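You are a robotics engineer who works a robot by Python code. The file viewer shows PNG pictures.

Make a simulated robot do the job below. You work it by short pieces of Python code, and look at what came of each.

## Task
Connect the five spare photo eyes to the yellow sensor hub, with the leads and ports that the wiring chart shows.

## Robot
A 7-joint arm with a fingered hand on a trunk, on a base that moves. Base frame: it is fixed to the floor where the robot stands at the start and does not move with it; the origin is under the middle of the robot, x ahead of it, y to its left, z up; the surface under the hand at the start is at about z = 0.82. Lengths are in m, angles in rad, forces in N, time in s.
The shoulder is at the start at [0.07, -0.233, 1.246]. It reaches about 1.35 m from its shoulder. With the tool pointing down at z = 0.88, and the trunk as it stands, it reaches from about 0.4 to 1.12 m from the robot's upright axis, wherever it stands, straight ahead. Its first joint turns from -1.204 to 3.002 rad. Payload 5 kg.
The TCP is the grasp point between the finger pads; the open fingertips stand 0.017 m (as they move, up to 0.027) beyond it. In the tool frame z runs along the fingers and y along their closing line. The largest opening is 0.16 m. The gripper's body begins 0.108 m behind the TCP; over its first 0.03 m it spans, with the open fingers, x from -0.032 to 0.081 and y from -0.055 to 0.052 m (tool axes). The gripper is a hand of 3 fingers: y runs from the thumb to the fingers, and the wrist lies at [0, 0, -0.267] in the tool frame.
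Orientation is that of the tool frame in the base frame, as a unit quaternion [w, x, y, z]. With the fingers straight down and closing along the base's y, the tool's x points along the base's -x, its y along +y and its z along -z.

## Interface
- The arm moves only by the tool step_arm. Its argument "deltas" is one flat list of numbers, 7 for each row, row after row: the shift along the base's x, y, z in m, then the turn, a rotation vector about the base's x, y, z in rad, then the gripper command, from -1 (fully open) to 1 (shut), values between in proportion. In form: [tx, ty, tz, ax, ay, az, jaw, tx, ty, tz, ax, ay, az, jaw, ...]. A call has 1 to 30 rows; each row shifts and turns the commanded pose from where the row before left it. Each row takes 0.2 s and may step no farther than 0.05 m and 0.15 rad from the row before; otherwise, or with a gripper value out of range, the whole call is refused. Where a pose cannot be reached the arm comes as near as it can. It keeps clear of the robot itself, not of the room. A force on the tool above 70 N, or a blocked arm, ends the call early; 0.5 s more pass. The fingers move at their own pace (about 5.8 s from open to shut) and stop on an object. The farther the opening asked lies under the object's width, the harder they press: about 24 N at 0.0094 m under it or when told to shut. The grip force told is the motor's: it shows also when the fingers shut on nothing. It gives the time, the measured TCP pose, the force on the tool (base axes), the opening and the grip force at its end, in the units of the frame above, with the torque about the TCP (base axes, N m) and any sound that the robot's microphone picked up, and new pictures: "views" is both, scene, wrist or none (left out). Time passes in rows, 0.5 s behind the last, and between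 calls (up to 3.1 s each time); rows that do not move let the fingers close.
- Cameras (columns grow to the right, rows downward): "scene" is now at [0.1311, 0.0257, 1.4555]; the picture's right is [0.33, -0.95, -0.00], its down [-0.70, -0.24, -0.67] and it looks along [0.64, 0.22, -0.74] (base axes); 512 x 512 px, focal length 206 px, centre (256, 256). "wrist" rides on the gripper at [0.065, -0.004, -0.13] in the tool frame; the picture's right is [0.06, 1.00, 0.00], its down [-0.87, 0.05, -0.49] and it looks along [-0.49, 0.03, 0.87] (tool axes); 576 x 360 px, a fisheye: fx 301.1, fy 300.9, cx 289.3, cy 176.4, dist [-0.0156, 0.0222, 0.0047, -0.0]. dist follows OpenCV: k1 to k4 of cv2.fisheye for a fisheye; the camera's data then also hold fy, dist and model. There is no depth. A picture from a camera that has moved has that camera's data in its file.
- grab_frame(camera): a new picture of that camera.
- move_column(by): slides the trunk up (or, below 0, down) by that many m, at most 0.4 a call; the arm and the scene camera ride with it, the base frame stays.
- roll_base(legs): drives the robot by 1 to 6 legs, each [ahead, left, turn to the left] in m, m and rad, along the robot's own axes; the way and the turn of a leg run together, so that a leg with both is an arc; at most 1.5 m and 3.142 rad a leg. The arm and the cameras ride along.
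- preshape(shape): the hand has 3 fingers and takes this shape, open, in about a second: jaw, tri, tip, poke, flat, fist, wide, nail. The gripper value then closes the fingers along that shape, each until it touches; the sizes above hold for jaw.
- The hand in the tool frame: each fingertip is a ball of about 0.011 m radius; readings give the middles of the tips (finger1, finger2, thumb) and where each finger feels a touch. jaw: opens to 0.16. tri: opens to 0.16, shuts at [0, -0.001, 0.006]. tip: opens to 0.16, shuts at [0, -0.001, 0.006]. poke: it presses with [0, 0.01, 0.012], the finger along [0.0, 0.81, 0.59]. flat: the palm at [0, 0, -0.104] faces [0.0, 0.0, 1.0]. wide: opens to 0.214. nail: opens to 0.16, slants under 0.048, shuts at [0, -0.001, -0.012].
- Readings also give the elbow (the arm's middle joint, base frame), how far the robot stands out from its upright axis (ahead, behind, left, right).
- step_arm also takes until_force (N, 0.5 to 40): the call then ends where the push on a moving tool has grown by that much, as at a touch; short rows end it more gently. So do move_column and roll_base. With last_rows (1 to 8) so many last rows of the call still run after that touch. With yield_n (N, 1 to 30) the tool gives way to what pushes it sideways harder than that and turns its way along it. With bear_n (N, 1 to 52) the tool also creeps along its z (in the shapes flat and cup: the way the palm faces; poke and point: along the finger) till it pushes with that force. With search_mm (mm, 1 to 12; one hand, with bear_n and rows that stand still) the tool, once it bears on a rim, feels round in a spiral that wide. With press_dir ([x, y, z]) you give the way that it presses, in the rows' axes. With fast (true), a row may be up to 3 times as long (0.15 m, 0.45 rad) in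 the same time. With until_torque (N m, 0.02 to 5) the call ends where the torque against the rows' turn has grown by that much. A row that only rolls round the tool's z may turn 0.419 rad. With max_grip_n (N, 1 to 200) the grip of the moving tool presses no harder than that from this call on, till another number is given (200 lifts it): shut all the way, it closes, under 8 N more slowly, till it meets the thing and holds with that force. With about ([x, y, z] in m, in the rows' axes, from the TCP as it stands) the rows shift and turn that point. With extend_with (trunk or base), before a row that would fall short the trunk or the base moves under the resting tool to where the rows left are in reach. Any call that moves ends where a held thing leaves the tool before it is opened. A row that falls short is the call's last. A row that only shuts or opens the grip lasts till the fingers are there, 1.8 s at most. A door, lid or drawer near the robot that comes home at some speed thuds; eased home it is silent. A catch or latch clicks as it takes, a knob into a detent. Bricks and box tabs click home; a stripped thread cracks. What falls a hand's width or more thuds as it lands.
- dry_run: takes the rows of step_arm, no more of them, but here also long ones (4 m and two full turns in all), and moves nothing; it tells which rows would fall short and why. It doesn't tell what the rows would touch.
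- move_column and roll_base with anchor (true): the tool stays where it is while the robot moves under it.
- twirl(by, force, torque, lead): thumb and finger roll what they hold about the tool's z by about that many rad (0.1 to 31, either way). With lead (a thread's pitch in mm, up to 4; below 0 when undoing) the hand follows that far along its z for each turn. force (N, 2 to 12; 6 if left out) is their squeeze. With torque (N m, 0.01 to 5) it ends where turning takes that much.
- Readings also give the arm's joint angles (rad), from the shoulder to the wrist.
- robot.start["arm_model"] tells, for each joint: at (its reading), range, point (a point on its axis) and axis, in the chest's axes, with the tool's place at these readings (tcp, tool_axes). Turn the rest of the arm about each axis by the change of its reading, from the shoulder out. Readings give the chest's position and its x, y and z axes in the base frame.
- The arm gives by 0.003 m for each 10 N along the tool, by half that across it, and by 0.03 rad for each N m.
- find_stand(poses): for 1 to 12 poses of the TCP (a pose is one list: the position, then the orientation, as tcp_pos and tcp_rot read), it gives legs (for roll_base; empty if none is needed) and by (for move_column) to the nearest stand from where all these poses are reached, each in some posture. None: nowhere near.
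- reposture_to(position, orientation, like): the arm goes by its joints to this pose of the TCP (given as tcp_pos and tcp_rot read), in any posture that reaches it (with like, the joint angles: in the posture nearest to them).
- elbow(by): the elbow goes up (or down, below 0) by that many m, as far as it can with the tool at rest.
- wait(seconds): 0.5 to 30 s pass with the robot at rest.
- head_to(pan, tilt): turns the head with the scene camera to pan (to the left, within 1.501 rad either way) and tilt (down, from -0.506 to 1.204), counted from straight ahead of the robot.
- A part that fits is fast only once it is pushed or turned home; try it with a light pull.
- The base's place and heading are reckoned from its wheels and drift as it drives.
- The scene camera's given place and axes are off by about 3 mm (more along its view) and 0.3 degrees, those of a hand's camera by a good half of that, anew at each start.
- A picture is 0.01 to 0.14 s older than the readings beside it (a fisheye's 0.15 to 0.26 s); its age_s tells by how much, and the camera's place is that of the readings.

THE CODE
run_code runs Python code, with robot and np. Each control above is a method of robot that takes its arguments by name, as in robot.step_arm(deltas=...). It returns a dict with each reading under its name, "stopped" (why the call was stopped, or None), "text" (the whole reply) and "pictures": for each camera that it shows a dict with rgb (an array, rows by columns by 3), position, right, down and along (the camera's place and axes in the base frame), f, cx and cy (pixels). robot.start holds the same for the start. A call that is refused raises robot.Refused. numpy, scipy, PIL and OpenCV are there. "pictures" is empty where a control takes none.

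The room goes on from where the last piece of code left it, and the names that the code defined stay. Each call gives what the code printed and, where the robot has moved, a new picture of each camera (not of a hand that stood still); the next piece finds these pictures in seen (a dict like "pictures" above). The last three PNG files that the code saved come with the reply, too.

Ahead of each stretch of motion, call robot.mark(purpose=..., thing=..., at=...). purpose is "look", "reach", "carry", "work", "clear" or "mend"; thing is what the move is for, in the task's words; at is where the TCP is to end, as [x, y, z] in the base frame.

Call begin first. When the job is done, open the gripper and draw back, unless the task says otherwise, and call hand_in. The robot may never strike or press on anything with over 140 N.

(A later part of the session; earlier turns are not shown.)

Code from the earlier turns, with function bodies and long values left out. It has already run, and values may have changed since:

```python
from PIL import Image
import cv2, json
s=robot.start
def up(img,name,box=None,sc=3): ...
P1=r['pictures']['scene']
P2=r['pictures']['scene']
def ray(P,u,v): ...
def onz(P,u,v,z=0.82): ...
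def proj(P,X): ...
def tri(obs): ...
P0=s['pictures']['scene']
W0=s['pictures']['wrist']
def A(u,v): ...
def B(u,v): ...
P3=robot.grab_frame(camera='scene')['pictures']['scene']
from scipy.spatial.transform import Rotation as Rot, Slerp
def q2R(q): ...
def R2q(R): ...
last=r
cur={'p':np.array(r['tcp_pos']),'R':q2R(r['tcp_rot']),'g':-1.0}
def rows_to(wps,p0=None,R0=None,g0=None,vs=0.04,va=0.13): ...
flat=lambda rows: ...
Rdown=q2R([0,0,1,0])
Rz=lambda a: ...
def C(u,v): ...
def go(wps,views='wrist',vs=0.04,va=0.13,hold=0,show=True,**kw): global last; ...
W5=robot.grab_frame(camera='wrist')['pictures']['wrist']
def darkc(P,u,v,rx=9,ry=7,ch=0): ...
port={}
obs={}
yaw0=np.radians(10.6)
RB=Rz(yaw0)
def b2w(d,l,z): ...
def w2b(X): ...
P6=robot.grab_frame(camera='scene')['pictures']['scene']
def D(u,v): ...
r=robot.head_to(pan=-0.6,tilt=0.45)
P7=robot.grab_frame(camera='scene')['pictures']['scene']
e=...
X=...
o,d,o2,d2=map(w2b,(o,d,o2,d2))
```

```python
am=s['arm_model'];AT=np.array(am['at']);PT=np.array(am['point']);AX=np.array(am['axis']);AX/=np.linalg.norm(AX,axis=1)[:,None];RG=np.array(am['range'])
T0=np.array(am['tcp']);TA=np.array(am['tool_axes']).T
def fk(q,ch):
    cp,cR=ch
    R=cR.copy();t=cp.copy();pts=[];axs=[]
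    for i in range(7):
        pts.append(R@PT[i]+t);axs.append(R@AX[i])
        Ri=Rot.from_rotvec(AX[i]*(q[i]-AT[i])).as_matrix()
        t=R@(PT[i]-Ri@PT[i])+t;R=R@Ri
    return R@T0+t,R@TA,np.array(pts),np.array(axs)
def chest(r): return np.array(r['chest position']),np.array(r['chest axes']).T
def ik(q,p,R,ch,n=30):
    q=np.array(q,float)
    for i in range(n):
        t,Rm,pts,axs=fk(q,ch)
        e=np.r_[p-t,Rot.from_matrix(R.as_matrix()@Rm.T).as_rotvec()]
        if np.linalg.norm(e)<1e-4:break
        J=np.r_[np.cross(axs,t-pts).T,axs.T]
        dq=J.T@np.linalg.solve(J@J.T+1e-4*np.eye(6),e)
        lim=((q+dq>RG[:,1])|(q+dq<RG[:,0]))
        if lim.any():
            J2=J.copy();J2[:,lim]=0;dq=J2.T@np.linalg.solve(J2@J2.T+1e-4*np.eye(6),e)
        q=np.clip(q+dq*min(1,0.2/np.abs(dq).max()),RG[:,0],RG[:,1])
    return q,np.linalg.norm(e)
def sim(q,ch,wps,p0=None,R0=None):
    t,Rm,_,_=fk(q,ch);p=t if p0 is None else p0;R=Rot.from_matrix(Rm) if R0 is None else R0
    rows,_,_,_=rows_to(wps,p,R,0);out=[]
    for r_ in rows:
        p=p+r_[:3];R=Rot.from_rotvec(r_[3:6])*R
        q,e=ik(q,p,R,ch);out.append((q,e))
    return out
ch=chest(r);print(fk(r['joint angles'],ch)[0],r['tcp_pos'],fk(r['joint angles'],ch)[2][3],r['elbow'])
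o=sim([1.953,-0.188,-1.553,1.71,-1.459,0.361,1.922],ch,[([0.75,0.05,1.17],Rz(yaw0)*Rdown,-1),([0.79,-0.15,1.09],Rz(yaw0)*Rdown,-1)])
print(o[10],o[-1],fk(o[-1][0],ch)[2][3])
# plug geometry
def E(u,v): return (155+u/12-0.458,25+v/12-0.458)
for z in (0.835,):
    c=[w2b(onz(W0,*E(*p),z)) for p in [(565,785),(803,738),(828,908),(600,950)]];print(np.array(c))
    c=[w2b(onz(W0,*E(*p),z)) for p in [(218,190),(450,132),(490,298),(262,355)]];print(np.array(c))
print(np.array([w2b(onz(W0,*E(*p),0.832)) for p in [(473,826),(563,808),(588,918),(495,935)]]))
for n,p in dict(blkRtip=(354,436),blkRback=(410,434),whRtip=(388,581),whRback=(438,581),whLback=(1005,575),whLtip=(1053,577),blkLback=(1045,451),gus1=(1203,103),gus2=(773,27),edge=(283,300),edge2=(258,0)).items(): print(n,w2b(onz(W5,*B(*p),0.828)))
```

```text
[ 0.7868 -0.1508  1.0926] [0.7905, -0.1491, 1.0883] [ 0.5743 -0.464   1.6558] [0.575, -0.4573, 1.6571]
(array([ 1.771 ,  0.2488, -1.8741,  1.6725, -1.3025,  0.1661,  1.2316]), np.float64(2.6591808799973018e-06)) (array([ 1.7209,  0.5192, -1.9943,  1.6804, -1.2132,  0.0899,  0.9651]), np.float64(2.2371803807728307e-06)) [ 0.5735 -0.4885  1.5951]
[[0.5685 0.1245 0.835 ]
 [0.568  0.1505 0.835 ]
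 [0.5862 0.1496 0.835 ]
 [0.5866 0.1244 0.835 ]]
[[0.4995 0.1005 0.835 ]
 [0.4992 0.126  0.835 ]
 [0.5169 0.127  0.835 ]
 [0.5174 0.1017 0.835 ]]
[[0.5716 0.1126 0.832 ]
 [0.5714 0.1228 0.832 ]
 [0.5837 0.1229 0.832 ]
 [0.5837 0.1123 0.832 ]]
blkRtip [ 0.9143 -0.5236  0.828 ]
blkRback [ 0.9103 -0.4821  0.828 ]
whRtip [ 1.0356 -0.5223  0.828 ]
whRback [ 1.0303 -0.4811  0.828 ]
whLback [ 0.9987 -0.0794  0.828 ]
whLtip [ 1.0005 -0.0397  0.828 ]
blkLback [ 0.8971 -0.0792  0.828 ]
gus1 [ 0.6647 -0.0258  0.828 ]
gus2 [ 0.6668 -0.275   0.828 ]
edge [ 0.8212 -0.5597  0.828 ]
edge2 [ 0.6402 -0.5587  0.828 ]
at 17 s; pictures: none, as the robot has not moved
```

```python
def Rpick(az,e):
    # az: bench azimuth (deg) the plug points to; e: how far the tool points below the horizontal (deg); e>90 gives the insert poses
    a=np.radians(az);e=np.radians(e);h=np.array([np.cos(a),np.sin(a),0]);u=np.array([0,0,1.])
    z=h*np.cos(e)-u*np.sin(e);x=h*np.sin(e)+u*np.cos(e)
    return RB*Rot.from_matrix(np.c_[x,np.cross(z,x),z])
def stand(d,l,hd,z): return b2w(d,l,z),Rz(yaw0+np.radians(hd)).as_matrix()
el=25
seq=[('blkR',(0.912,-0.495,0.833),(-90,el)),('up',(0.9,-0.4,1.0),(-90,90)),('h5',(0.747,-0.357,0.875),(0,90+el)),('up',(0.9,-0.3,1.0),(-90,90)),('up',(0.9,-0.2,1.0),(180,90)),('blkL',(0.9,-0.09,0.833),(90,el)),('EXIT',(0.816,-0.444,0.92),(180,90+el)),
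('whR',(1.03,-0.495,0.833),(-90,el)),('h6',(0.747,-0.399,0.875),(0,90+el)),('up',(0.9,-0.3,1.0),(-90,90)),('up',(0.9,-0.2,1.0),(180,90)),('whL',(1.0,-0.09,0.833),(90,el)),('TRAY',(0.816,-0.294,0.92),(180,90+el)),('up',(0.6,0.2,1.2),(-90,80)),('redR',(0.51,0.114,0.833),(-90,el)),('hang',(0.55,0.4,1.35),(-90,50)),('hang2',(0.95,-0.1,1.35),(-90,50)),('h2',(0.747,-0.231,0.875),(0,90+el)),('up',(0.9,-0.3,1.0),(-90,90)),('up',(0.8,0.2,1.2),(180,90)),('orL',(0.83,0.57,0.833),(90,el))]
for st in [(0.11,0.25,0,1.50),(0.11,0.25,-10.6,1.50),(0.11,0.12,0,1.50),(0.11,0.25,0,1.40)]:
    print(st)
    q=np.array(r['joint angles']);c0=chest(r);c1=stand(*st)
    for f in np.linspace(0,1,10):
        c=(c0[0]*(1-f)+c1[0]*f,Rz(f*(yaw0+np.radians(st[2]))).as_matrix());q,e=ik(q,cur['p'],cur['R'],c)
    for n,p,o in seq:
        out=sim(q,c1,[(b2w(*p),Rpick(*o))]);q,e=out[-1];pts=fk(q,c1)[2]
        print('  %5s'%n,np.round(q,2),round(max(x[1] for x in out),3),'elb',np.round(w2b(pts[3]),2),'j5',np.round(w2b(pts[4]),2))
```

```text
.65 -0.11  1.23] j5 [ 1.01 -0.24  1.04]
     h6 [ 1.46  0.91 -2.15  1.16 -1.37  0.31 -2.91] 0.0 elb [ 0.54 -0.41  1.44] j5 [ 0.89 -0.37  1.2 ]
     up [ 1.51  0.99 -1.8   1.42 -1.3   0.01 -1.14] 0.0 elb [ 0.51 -0.43  1.47] j5 [ 0.9  -0.3   1.36]
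     up [ 1.41  0.92 -1.63  1.51 -1.39 -0.08  0.58] 0.0 elb [ 0.54 -0.41  1.44] j5 [ 0.9  -0.21  1.36]
    whL [ 1.06  0.36 -1.97  0.11 -0.83  1.6   1.7 ] 0.0 elb [ 0.64 -0.15  1.23] j5 [ 0.99 -0.29  1.03]
   TRAY [ 1.53  0.39 -2.02  0.06 -1.36  0.52  0.04] 0.562 elb [ 0.71 -0.17  1.47] j5 [ 1.1  -0.34  1.46]
     up [ 1.51 -0.09 -2.57  0.06 -1.36  1.24 -0.38] 1.205 elb [0.73 0.09 1.44] j5 [1.15 0.12 1.42]
   redR [ 0.75 -0.22 -2.57  0.06 -1.36  0.21 -0.59] 0.795 elb [0.52 0.16 1.08] j5 [0.82 0.24 0.79]
   hang [ 1.31 -0.22 -1.93  0.06 -1.45 -0.41 -1.23] 0.778 elb [0.69 0.17 1.35] j5 [1.1  0.25 1.25]
  hang2 [ 1.45 -0.24 -2.57  0.03 -1.47  0.6  -1.19] 0.671 elb [0.71 0.17 1.41] j5 [1.12 0.26 1.38]
     h2 [ 1.08 -0.4  -2.57  0.03 -1.47  1.1  -1.83] 0.993 elb [0.61 0.26 1.23] j5 [0.97 0.41 1.07]
     up [ 1.37 -0.4  -2.57  0.03 -1.47  1.16 -1.62] 0.893 elb [0.67 0.26 1.37] j5 [1.06 0.41 1.31]
     up [ 1.5  -0.4  -2.57  0.03 -1.47  1.18  0.51] 0.35 elb [0.68 0.26 1.44] j5 [1.08 0.41 1.43]
    orL [ 0.94 -0.4  -0.86  0.03 -0.94  0.31  1.43] 0.367 elb [0.6  0.26 1.22] j5 [0.91 0.41 0.98]
(0.11, 0.25, -10.6, 1.5)
   blkR [ 1.25  0.2  -2.55  0.62 -1.26 -0.41 -0.92] 0.0 elb [ 0.62 -0.18  1.3 ] j5 [ 0.93 -0.19  1.01]
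     up [ 1.68  0.71 -2.18  1.18 -1.1   0.28 -1.25] 0.0 elb [ 0.5  -0.41  1.53] j5 [ 0.89 -0.38  1.36]
     h5 [ 1.62  0.53 -2.54  1.18 -1.1   0.58 -2.71] 0.0 elb [ 0.57 -0.34  1.5 ] j5 [ 0.87 -0.31  1.2 ]
     up [ 1.66  0.69 -2.08  1.32 -1.15  0.17 -1.1 ] 0.0 elb [ 0.52 -0.4   1.52] j5 [ 0.89 -0.29  1.36]
     up [ 1.52  0.65 -1.81  1.4  -1.31  0.01  0.56] 0.0 elb [ 0.53 -0.38  1.47] j5 [ 0.9  -0.2   1.36]
   blkL [ 1.09  0.3  -1.76  0.28 -1.39  1.28  1.18] 0.0 elb [ 0.58 -0.21  1.24] j5 [ 0.93 -0.32  1.03]
   EXIT [ 1.16  1.16 -1.55  1.56 -0.77 -0.22  0.11] 0.0 elb [ 0.27 -0.53  1.4 ] j5 [ 0.67 -0.46  1.25]
    whR [ 0.99  0.21 -1.25  0.28  0.   -1.27 -2.73] 0.007 elb [ 0.58 -0.16  1.21] j5 [ 0.94 -0.24  1.  ]
     h6 [ 0.81  0.32  0.4   0.43 -1.47 -1.89 -3.  ] 0.884 elb [ 0.5  -0.26  1.16] j5 [ 0.81 -0.5   1.01]
     up [ 0.93  0.14  0.5   0.7  -1.47 -1.89 -2.28] 0.109 elb [ 0.57 -0.17  1.2 ] j5 [ 0.93 -0.4   1.18]
     up [ 0.94  0.06  0.44  0.69 -1.47 -1.89 -0.61] 0.139 elb [ 0.58 -0.13  1.2 ] j5 [ 0.96 -0.33  1.17]
    whL [ 1.01  0.15  1.11  0.04  0.   -1.66 -0.64] 0.01 elb [ 0.58 -0.19  1.23] j5 [ 0.92 -0.3   1.  ]
   TRAY [ 1.41  0.21 -1.97  0.03 -1.17  0.51 -0.1 ] 0.51 elb [ 0.65 -0.17  1.4 ] j5 [ 1.03 -0.36  1.35]
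code13:24: RuntimeWarning: divide by zero encountered in scalar divide
  q=np.clip(q+dq*min(1,0.2/np.abs(dq).max()),RG[:,0],RG[:,1])
     up [ 1.47  0.26 -1.07  0.03 -1.47 -0.35 -0.82] 1.437 elb [ 0.65 -0.2   1.46] j5 [ 1.02 -0.4   1.41]
   redR [ 0.98  0.12 -1.32  0.03 -1.47 -0.38 -0.93] 1.354 elb [ 0.59 -0.11  1.2 ] j5 [ 0.92 -0.25  0.96]
   hang [ 1.44  0.08 -1.3   0.03 -1.47 -0.48 -1.8 ] 1.028 elb [ 0.68 -0.1   1.44] j5 [ 1.08 -0.23  1.38]
  hang2 [ 1.65 -0.05 -1.36  0.03 -1.47 -0.6  -1.78] 0.774 elb [ 0.69 -0.03  1.55] j5 [ 1.11 -0.11  1.58]
     h2 [ 1.07 -0.4  -2.57  0.03 -1.47  0.85 -2.12] 0.846 elb [0.6  0.16 1.23] j5 [0.98 0.25 1.06]
     up [ 1.33 -0.4  -1.33  0.03 -1.36 -0.42 -1.62] 0.627 elb [0.66 0.17 1.39] j5 [1.07 0.24 1.29]
     up [ 1.42 -0.4  -1.31  0.03 -1.38 -0.36 -0.25] 0.573 elb [0.67 0.17 1.44] j5 [1.08 0.24 1.37]
    orL [ 0.4  -0.4  -0.06  0.9  -1.32 -0.74  1.26] 0.007 elb [0.41 0.18 1.04] j5 [0.81 0.24 0.92]
(0.11, 0.12, 0, 1.5)
   blkR [ 1.31  0.31 -2.54  0.92 -1.44 -0.39 -0.61] 0.0 elb [ 0.69 -0.26  1.34] j5 [ 0.94 -0.18  1.  ]
     up [ 1.74  0.91 -2.19  1.49 -1.1   0.15 -1.  ] 0.0 elb [ 0.54 -0.54  1.54] j5 [ 0.89 -0.39  1.36]
     h5 [ 1.67  0.71 -2.5   1.47 -1.05  0.45 -2.45] 0.0 elb [ 0.62 -0.46  1.52] j5 [ 0.87 -0.33  1.2 ]
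     up [ 1.72  0.83 -2.14  1.58 -1.11  0.1  -0.83] 0.0 elb [ 0.57 -0.51  1.54] j5 [ 0.89 -0.29  1.36]
     up [ 1.59  0.76 -1.91  1.61 -1.24  0.    0.85] 0.0 elb [ 0.61 -0.48  1.5 ] j5 [ 0.9  -0.2   1.36]
   blkL [ 0.85  0.73 -1.27  1.08 -0.89  0.77  1.82] 0.0 elb [ 0.51 -0.46  1.22] j5 [ 0.88 -0.37  1.03]
   EXIT [ 1.27  1.32 -1.78  1.83 -0.69 -0.37  0.35] 0.0 elb [ 0.34 -0.65  1.44] j5 [ 0.68 -0.48  1.25]
    whR [ 1.13  0.12 -2.57  0.25 -1.32 -0.22 -1.03] 0.014 elb [ 0.67 -0.16  1.24] j5 [ 1.03 -0.18  1.01]
     h6 [ 1.69  0.72 -2.57  1.43 -1.02  0.48 -2.5 ] 0.0 elb [ 0.61 -0.47  1.52] j5 [ 0.87 -0.36  1.2 ]
     up [ 1.74  0.83 -2.17  1.58 -1.1   0.11 -0.83] 0.0 elb [ 0.58 -0.51  1.55] j5 [ 0.89 -0.29  1.36]
     up [ 1.6   0.76 -1.93  1.61 -1.23  0.01  0.85] 0.0 elb [ 0.61 -0.47  1.5 ] j5 [ 0.9  -0.2   1.36]
    whL [ 1.03  0.44 -1.44  0.48 -1.13  1.02  1.53] 0.0 elb [ 0.63 -0.32  1.24] j5 [ 1.   -0.34  1.04]
   TRAY [ 1.16  1.16 -1.64  1.96 -0.83 -0.58  0.58] 0.0 elb [ 0.41 -0.61  1.4 ] j5 [ 0.7  -0.34  1.25]
     up [ 1.86  0.11 -1.73  2.15 -1.46  0.25  0.44] 0.0 elb [ 0.71 -0.14  1.66] j5 [0.58 0.25 1.55]
   redR [ 1.51 -0.37 -2.56  1.86 -1.46  0.32  0.57] 0.186 elb [0.69 0.11 1.44] j5 [0.5  0.29 1.1 ]
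   hang [ 2.45 -0.4  -1.89  1.82 -1.47  0.95  0.23] 0.113 elb [0.5  0.14 1.88] j5 [0.47 0.48 1.63]
  hang2 [ 2.24 -0.01 -2.55  1.47 -1.46  0.51 -0.58] 0.0 elb [ 0.63 -0.09  1.83] j5 [0.91 0.14 1.6 ]
     h2 [ 1.7   0.55 -2.55  1.58 -0.91  0.48 -2.19] 0.0 elb [ 0.66 -0.39  1.54] j5 [ 0.86 -0.21  1.21]
     up [ 1.8   0.8  -2.28  1.59 -1.03  0.15 -0.79] 0.0 elb [ 0.58 -0.49  1.57] j5 [ 0.89 -0.29  1.36]
     up [ 1.83  0.24 -1.79  1.79 -1.36  0.21  1.54] 0.0 elb [ 0.71 -0.21  1.64] j5 [0.78 0.2  1.56]
    orL [ 0.83  0.02 -1.42  1.05 -0.47  0.2   2.21] 0.0 elb [ 0.6  -0.09  1.13] j5 [0.82 0.25 1.  ]
(0.11, 0.25, 0, 1.4)
   blkR [ 1.48  0.52 -2.56  1.07 -1.38 -0.47 -0.73] 0.0 elb [ 0.67 -0.24  1.33] j5 [ 0.94 -0.19  1.01]
     up [ 1.9   1.   -2.24  1.35 -1.23  0.26 -1.23] 0.0 elb [ 0.49 -0.44  1.49] j5 [ 0.89 -0.38  1.36]
     h5 [ 1.83  0.85 -2.55  1.41 -1.22  0.5  -2.71] 0.0 elb [ 0.56 -0.39  1.47] j5 [ 0.88 -0.32  1.2 ]
     up [ 1.89  0.96 -2.2   1.5  -1.23  0.21 -1.05] 0.0 elb [ 0.51 -0.43  1.49] j5 [ 0.89 -0.28  1.36]
     up [ 1.77  0.91 -1.99  1.59 -1.32  0.12  0.67] 0.0 elb [ 0.54 -0.41  1.46] j5 [ 0.89 -0.19  1.36]
   blkL [ 0.98  0.9  -1.34  1.11 -1.    0.91  1.78] 0.0 elb [ 0.49 -0.4   1.2 ] j5 [ 0.88 -0.35  1.04]
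   EXIT [ 1.5   1.46 -1.83  1.74 -0.82 -0.17  0.22] 0.0 elb [ 0.27 -0.54  1.38] j5 [ 0.67 -0.46  1.25]
    whR [ 1.31  0.35 -2.41  0.48 -1.28 -0.41 -1.13] 0.0 elb [ 0.68 -0.15  1.24] j5 [ 1.05 -0.19  1.01]
     h6 [ 1.81  0.87 -2.54  1.34 -1.26  0.5  -2.8 ] 0.0 elb [ 0.55 -0.4   1.46] j5 [ 0.88 -0.36  1.2 ]
     up [ 1.87  0.97 -2.16  1.5  -1.25  0.19 -1.06] 0.0 elb [ 0.51 -0.43  1.48] j5 [ 0.89 -0.28  1.36]
     up [ 1.76  0.92 -1.96  1.59 -1.33  0.11  0.67] 0.0 elb [ 0.54 -0.41  1.46] j5 [ 0.89 -0.19  1.36]
    whL [ 1.19  0.5  -1.72  0.36 -1.39  1.31  1.3 ] 0.0 elb [ 0.65 -0.22  1.21] j5 [ 1.02 -0.32  1.04]
   TRAY [ 1.19  1.36 -1.47  1.94 -0.95 -0.38  0.44] 0.0 elb [ 0.32 -0.53  1.35] j5 [ 0.68 -0.33  1.25]
     up [ 2.05  0.38 -1.71  2.33 -1.47  0.42  0.33] 0.0 elb [ 0.65 -0.16  1.65] j5 [0.56 0.25 1.55]
   redR [ 1.64 -0.4  -2.51  2.06 -1.46  0.4   0.66] 0.08 elb [0.69 0.25 1.41] j5 [0.47 0.4  1.07]
   hang [ 2.68 -0.4  -1.97  1.81 -1.47  1.11  0.01] 0.0 elb [0.41 0.27 1.85] j5 [0.47 0.6  1.59]
  hang2 [ 2.37  0.19 -2.56  1.6  -1.47  0.42 -0.67] 0.058 elb [ 0.58 -0.07  1.78] j5 [0.89 0.15 1.58]
     h2 [ 1.86  0.74 -2.57  1.59 -1.11  0.51 -2.44] 0.0 elb [ 0.59 -0.35  1.49] j5 [ 0.87 -0.2   1.2 ]
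     up [ 1.95  0.93 -2.3   1.51 -1.17  0.25 -1.02] 0.0 elb [ 0.51 -0.42  1.51] j5 [ 0.89 -0.28  1.36]
     up [ 2.    0.46 -1.82  1.91 -1.4   0.35  1.43] 0.0 elb [ 0.65 -0.2   1.61] j5 [0.77 0.2  1.56]
    orL [ 0.94  0.31 -1.47  1.44 -0.46  0.16  2.4 ] 0.0 elb [ 0.62 -0.12  1.08] j5 [0.82 0.25 0.99]
at 17 s; pictures: none, as the robot has not moved
```

```python
robot.mark(purpose="reach", thing="black lead", at=[0.79,-0.15,1.09])
r=robot.roll_base(legs=[[0.099,0.222,0.185]],anchor=True);print(r['text'])
print(w2b(r['elbow']))
r=robot.head_to(pan=-0.3,tilt=0.85)
W8=robot.grab_frame(camera='wrist')['pictures']['wrist']
for k in port:
    u,v=proj(W8,port[k])[0]
    try:
        a=darkc(W8,u,v);b=obs[k][1];print(k,onz(W8,a[0],a[1],port[k][2])-onz(*b,port[k][2]))
    except Exception as ex: print(k,ex)
```

```text
t: 22.6
tcp_pos: [0.7962, -0.1481, 1.0883]
tcp_rot: [0.0, -0.094, 0.996, 0.002]
wrist_force: [1.2, 0.3, 0.2]
moment: [-0.02, 0.02, -0.02]
width: 0.1601
finger_force: 0.0
shape: tip
fingertips: [[0.0152, 0.0902, 0.0064], [-0.0154, 0.0894, 0.0059], [-0.0005, -0.0924, 0.0051]]
joint angles: [2.058, 1.126, -2.417, 1.972, -1.124, 0.033, 0.768]
elbow: [0.5308, -0.4267, 1.6349]
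trunk travel left (down, up): [-0.926, 0.014]
robot x, y, heading: [0.081, 0.2315, 0.189]
stands out: [0.697, 0.28, 0.28, 0.837]
chest position: [0.0872, 0.2222, 1.5367]
chest axes: [[0.982, 0.1889, -0.0036], [-0.1889, 0.982, 0.0057], [0.0046, -0.005, 1.0]]
head pan, tilt: [-0.6, 0.452]
[ 0.4433 -0.5171  1.6349]
h1 [-0.0005 -0.0003  0.    ]
h2 [-0.0001  0.0009  0.    ]
h3 [ 0.0003 -0.0002  0.    ]
h4 [ 0.0004 -0.0045  0.    ]
h5 [-0.     -0.0042  0.    ]
h6 [-0.0019 -0.0027  0.    ]
GATE [0.0048 0.0078 0.    ]
BELT [-0.0026  0.0008  0.    ]
TRAY [ 0.0008 -0.0038  0.    ]
PUSH [-0.0018  0.0005  0.    ]
EXIT [0.0028 0.0002 0.    ]
at 24 s; pictures: scene, wrist
```

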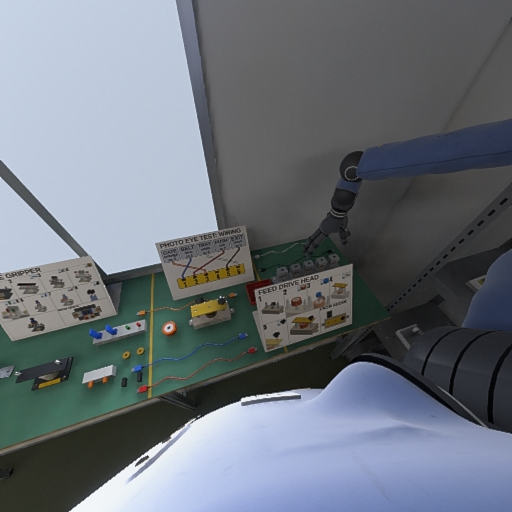

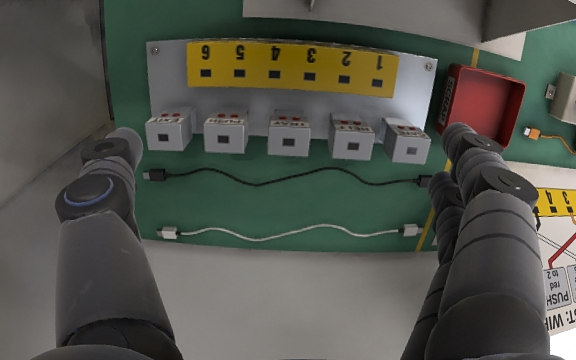

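```python
PB={'h%d'%(i+1):np.array([0.747,-0.1888-0.042*i,0.8583]) for i in range(6)}
PB.update({k:np.array([0.8162,-0.1437-0.075*i,0.9028]) for i,k in enumerate(['GATE','BELT','TRAY','PUSH','EXIT'])})
Aa=[];Bb=[]
for k in port:
    b=obs[k][1];a=darkc(W8,b[1]+2,b[2]+1)
    Aa.append(w2b(onz(*b,port[k][2])));Bb.append(onz(W8,a[0],a[1],port[k][2]))
Aa=np.array(Aa)[:,:2];Bb=np.array(Bb)[:,:2]
za=(Aa-Aa.mean(0))@[1,1j];zb=(Bb-Bb.mean(0))@[1,1j]
yaw1=np.angle((zb*za.conj()).sum());print(np.degrees(yaw1),np.abs(zb-za*np.exp(1j*yaw1)))
RB_old=RB
def w2b_old(X): return RB_old.inv().apply(X)
yaw0=yaw1;RB=Rz(yaw1);OB=np.r_[Bb.mean(0),0]-RB.apply(np.r_[Aa.mean(0),0]);print(OB)
def b2w(d,l,z): return RB.apply([d,l,z])+OB
def w2b(X): return RB.inv().apply(np.array(X)-OB)
def sync(r):
    global last
    last=r;cur['p']=np.array(r['tcp_pos']);cur['R']=q2R(r['tcp_rot'])
sync(r);print(w2b(cur['p']))
def ortho(P,d0,l0,z,half=0.04,res=0.0001,name='o.png',grid=0.01,hl=None,marks=[]):
    hl=hl or half
    ds=np.arange(d0+half,d0-half,-res);ls=np.arange(l0+hl,l0-hl,-res)
    L,Dd=np.meshgrid(ls,ds);X=RB.apply(np.c_[Dd.ravel(),L.ravel(),np.full(L.size,z)])+OB
    uv=proj(P,X).astype(np.float32)
    im=cv2.remap(P['rgb'],uv[:,0].reshape(L.shape),uv[:,1].reshape(L.shape),cv2.INTER_CUBIC)
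    im=(255*(im/255.)**0.7).astype(np.uint8);ov=im.copy()
    for g in np.arange(np.ceil((d0-half)/grid)*grid,d0+half,grid):
        y=int(round((d0+half-g)/res));cv2.line(ov,(0,y),(im.shape[1],y),(255,255,255),1);cv2.putText(im,'%.3f'%g,(2,y-2),0,0.45,(255,255,0),1)
    for g in np.arange(np.ceil((l0-hl)/grid)*grid,l0+hl,grid):
        x=int(round((l0+hl-g)/res));cv2.line(ov,(x,0),(x,im.shape[0]),(255,255,255),1);cv2.putText(im,'%.3f'%g,(x+2,12),0,0.45,(255,255,0),1)
    im=cv2.addWeighted(im,0.8,ov,0.2,0)
    for m in marks: cv2.drawMarker(im,(int((l0+hl-m[1])/res),int((d0+half-m[0])/res)),(255,0,255),0,14,1)
    if name: Image.fromarray(im).save(name)
    return im
a=ortho(W8,0.912,-0.495,0.833,name=None);b=ortho(W8,1.02,-0.495,0.833,name=None)
Image.fromarray(np.concatenate([a[:800],b[:800]],1)).save('a.png')
ortho(W8,0.87,-0.27,0.822,half=0.25,hl=0.35,res=0.0005,grid=0.05,name='b.png')
def plan(wps):
    out=sim(np.array(last['joint angles']),chest(last),wps)
    el_=np.array([w2b(fk(q,chest(last))[2][3]) for q,e in out])
    print('model: err',round(max(e for q,e in out),3),'q',np.round(out[-1][0],2),'elbow min l',el_[np.argmin(el_[:,1])],'end',el_[-1])
    rows,_,_,_=rows_to(wps,vs=0.08,va=0.3)
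    print(robot.dry_run(deltas=flat(rows[:30]))['text'])
plan([(b2w(0.88,-0.40,1.05),Rpick(-90,70),0.5),(b2w(0.912,-0.47,0.90),Rpick(-90,28),0.5),(b2w(0.912,-0.495,0.835),Rpick(-90,28),0.5)])
```

```text
10.796497553002014 [0.0002 0.0001 0.     0.0001 0.     0.     0.0003 0.0001 0.0001 0.0001 0.0001]
[0.0063 0.0057 0.    ]
[ 0.7473 -0.2988  1.0884]
model: err 0.0 q [ 1.29  0.4  -2.56  0.88 -1.29 -0.39 -0.71] elbow min l [ 0.4485 -0.5223  1.6379] end [ 0.682  -0.2318  1.3589]
every row is in reach
fingertips at the last pose, as now bent (base frame): [[0.908, -0.338, 0.845], [0.906, -0.324, 0.818], [1.086, -0.296, 0.832]]
at 24 s; pictures: scene, wrist, a.png, b.png
```

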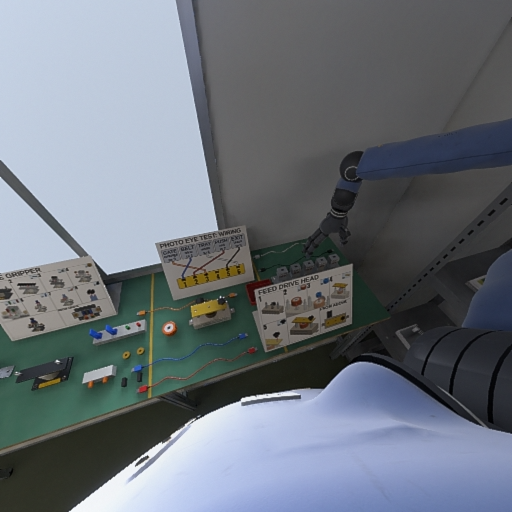

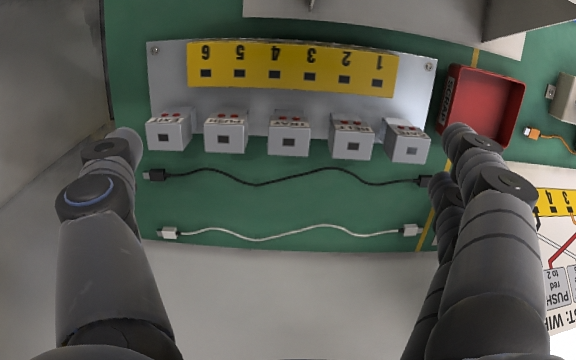

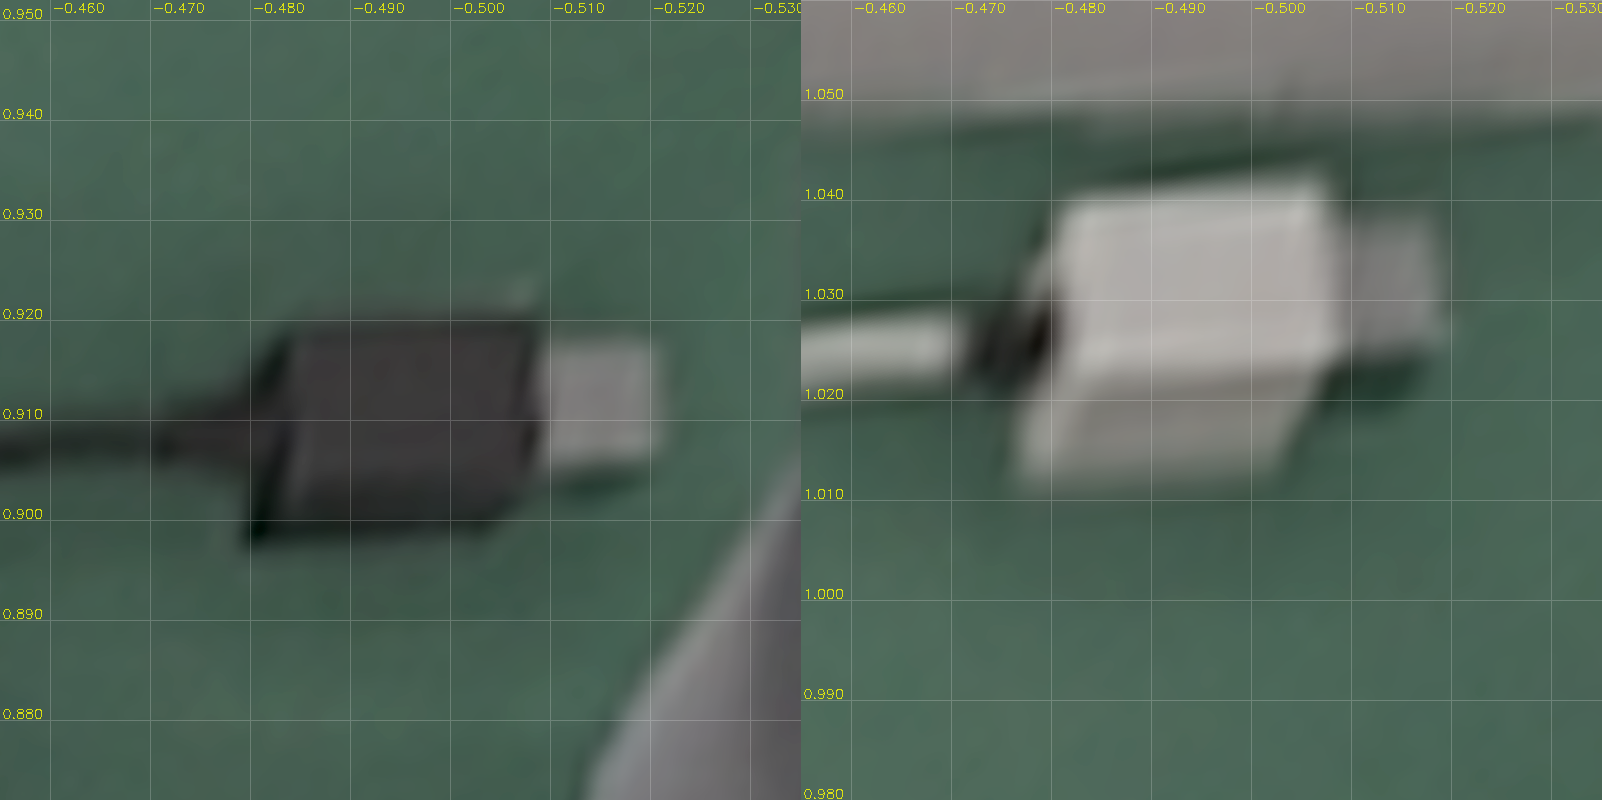

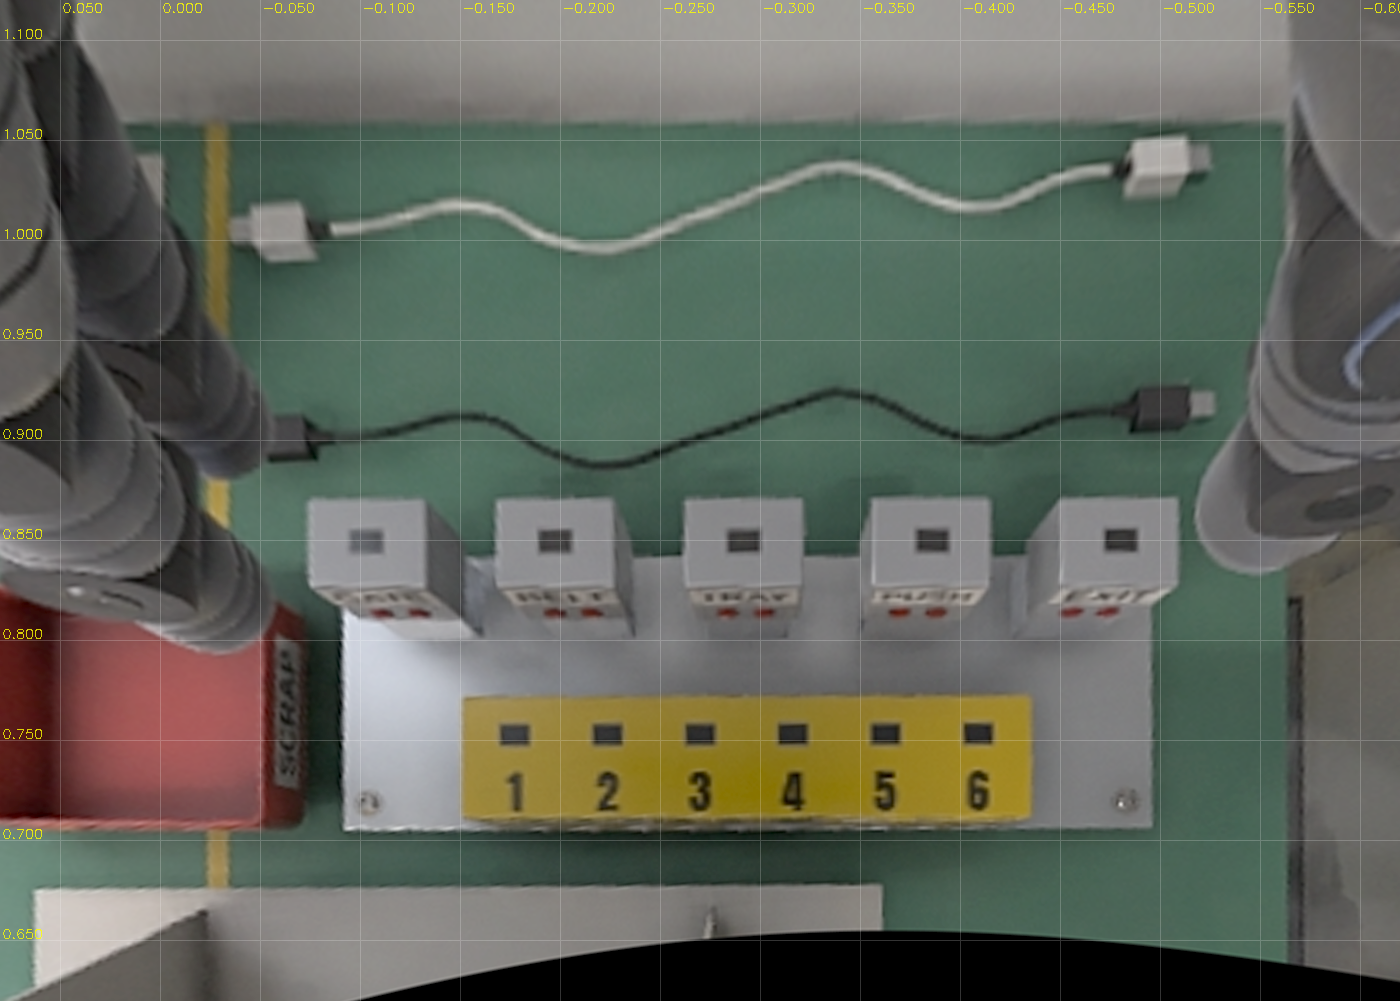

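```python
def st(r=None):
    r=r or last
    print('bench tcp',w2b(r['tcp_pos']),'elbow',w2b(r['elbow']),'chest z',r['chest position'][2])
def wr(): return robot.grab_frame(camera='wrist')['pictures']['wrist']
def sc(): return robot.grab_frame(camera='scene')['pictures']['scene']
robot.mark(purpose="reach", thing="black lead's plug", at=list(b2w(0.912,-0.49,0.835)))
r=go([(b2w(0.90,-0.39,1.03),Rpick(-88,55),0.5)]);st()
W9=wr();P9=sc()
up(W9['rgb'],'a.png',None,2.5);up(P9['rgb'],'b.png',(240,130,420,330),6)
```

```text
stop: None | tcp [ 0.9615 -0.2076  1.0283] err [-0.0019  0.0012 -0.0017] rerr [ 0.0012 -0.0044 -0.0019] F [-0.7, -0.5, -0.1] M [0.01, -0.01, 0.02] w 0.0383 ff 0.0 q [1.791, 0.703, -2.436, 1.555, -1.295, -0.253, -0.738]
    ['fingertips: [[0.0151, 0.03, 0.0065], [-0.016, 0.0294, 0.0062], [-0.0001, -0.0333, 0.0052]]', 'elbow: [0.6905, -0.2413, 1.607]', "joints allow a turn about the tool's z of: [3.84, -2.269]"]
bench tcp [ 0.8984 -0.3884  1.0283] elbow [ 0.6259 -0.3708  1.607 ] chest z 1.5354
at 27 s; pictures: scene, wrist, a.png, b.png
```

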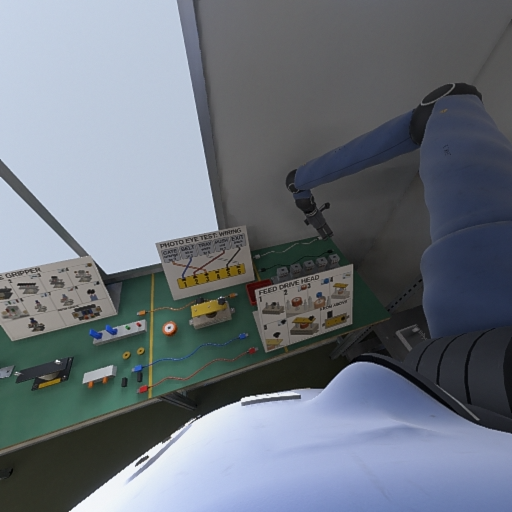

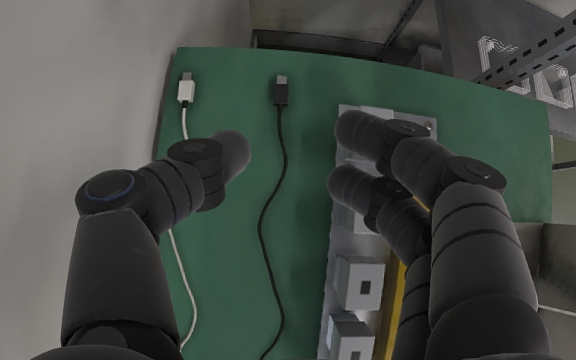

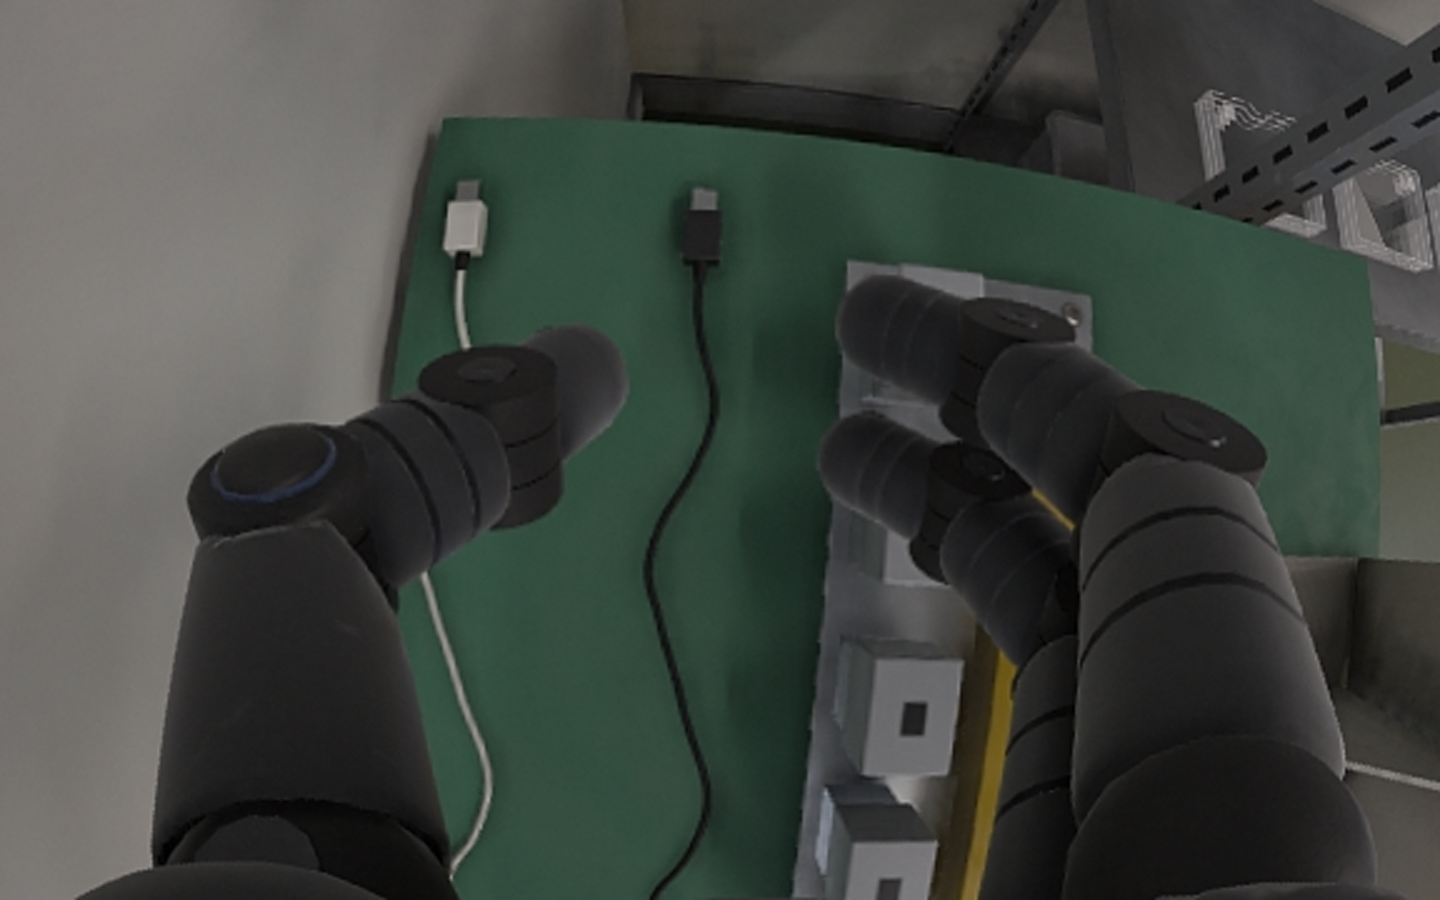

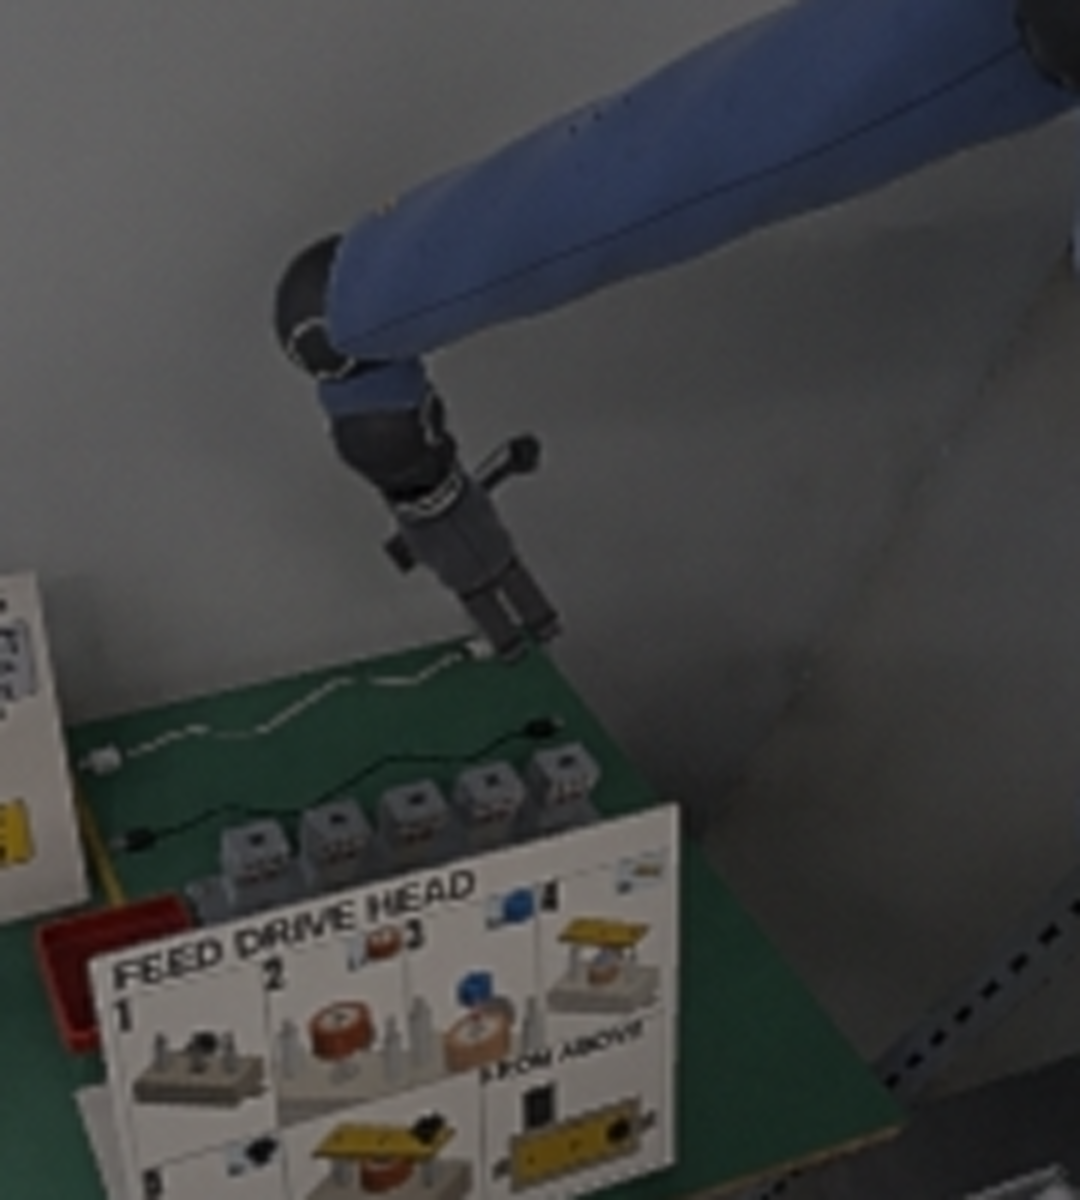

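```python
def toolcam(P,r):
    R=q2R(r['tcp_rot']).inv();Q=dict(P)
    Q['position']=R.apply(P['position']-np.array(r['tcp_pos']))
    for k in('right','down','along'):Q[k]=R.apply(P[k])
    return Q
r9=last;T9=toolcam(W9,r9);print({k:T9[k] for k in('position','right','down','along')},r9['tcp_rot'])
def onx(T,u,v,x):
    o,d=ray(T,u,v);return o+d*(x-o[0])/d[0]
for x in (0.011,0.013):
    print('thumb DIP',onx(T9,*B(487,373),x),onx(T9,*B(419,382),x),onx(T9,*B(557,372),x))
    print('thumb PIP',onx(T9,*B(275,465),x+0.002),onx(T9,*B(188,495),x+0.002),onx(T9,*B(360,450),x+0.002))
    print('f1 DIP',onx(T9,*B(1015,318),x+0.015),onx(T9,*B(960,310),x+0.015),onx(T9,*B(1075,333),x+0.015))
    print('f1 PIP',onx(T9,*B(1192,428),x+0.016),onx(T9,*B(1113,408),x+0.016),onx(T9,*B(1267,458),x+0.016))
    print('f2 DIP',onx(T9,*B(980,466),x-0.016))
print(proj(T9,np.array(r9['fingertips']))*2.5)
im=cv2.resize(P9['rgb'][160:260,275:350],None,fx=12,fy=12,interpolation=cv2.INTER_CUBIC);im=(255*(im/255.)**0.6).astype(np.uint8)
R9=q2R(r9['tcp_rot'])
for p in [(0,0,0),(0,0,-0.1),(0,0,-0.167),(0,0,-0.2),(0,0,-0.267),(0.065,-0.004,-0.13),(-0.05,0,-0.13),(-0.05,0,-0.167),(0.05,0,-0.267),(-0.05,0,-0.267),(0.05,0,-0.2),(-0.05,0,-0.2)]:
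    u,v=proj(P9,R9.apply(p)+r9['tcp_pos'])[0];cv2.drawMarker(im,(int((u-275+.5)*12),int((v-160+.5)*12)),(255,0,0),0,12,1)
Image.fromarray(im).save('a.png')
def gam(im,g=0.6): return (255*(im/255.)**g).astype(np.uint8)
up(gam(W9['rgb']),'b.png',(165,55,305,125),11)
up(gam(W9['rgb']),'c.png',None,2.5)
print('wall',w2b(onz(W9,*B(632,74),0.08)),w2b(onz(W9,*B(443,118),0.82)))
```

```text
{'position': array([ 0.0662, -0.0055, -0.131 ]), 'right': array([ 0.0611,  0.9981, -0.0032]), 'down': array([-0.8692,  0.0516, -0.4919]), 'along': array([-0.4908,  0.0329,  0.8707])} [0.186, 0.744, -0.596, 0.236]
thumb DIP [ 0.011  -0.044  -0.0125] [ 0.011  -0.0554 -0.0173] [ 0.011  -0.0313 -0.011 ]
thumb PIP [ 0.013  -0.0665 -0.0501] [ 0.013  -0.0767 -0.0595] [ 0.013  -0.0546 -0.0445]
f1 DIP [ 0.026   0.0504 -0.0083] [ 0.026   0.0399 -0.007 ] [ 0.026   0.0609 -0.013 ]
f1 PIP [ 0.027   0.0631 -0.0505] [ 0.027   0.0515 -0.0461] [ 0.027   0.0725 -0.0581]
f2 DIP [-0.005   0.0501 -0.0091]
thumb DIP [ 0.013  -0.0426 -0.0168] [ 0.013  -0.0536 -0.0214] [ 0.013  -0.0304 -0.0153]
thumb PIP [ 0.015  -0.0642 -0.0532] [ 0.015  -0.074  -0.0622] [ 0.015  -0.0527 -0.0478]
f1 DIP [ 0.028   0.0476 -0.0144] [ 0.028   0.0377 -0.0131] [ 0.028   0.0576 -0.0188]
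f1 PIP [ 0.029   0.0596 -0.0546] [ 0.029   0.0486 -0.0504] [ 0.029   0.0685 -0.0618]
f2 DIP [-0.003   0.0485 -0.0125]
[[883.6357 333.4733]
 [858.831  467.7617]
 [564.3087 387.9834]]
wall [ 1.0796 -1.082   0.08  ] [ 1.0624 -0.5678  0.82  ]
at 27 s; pictures: a.png, b.png, c.png
```

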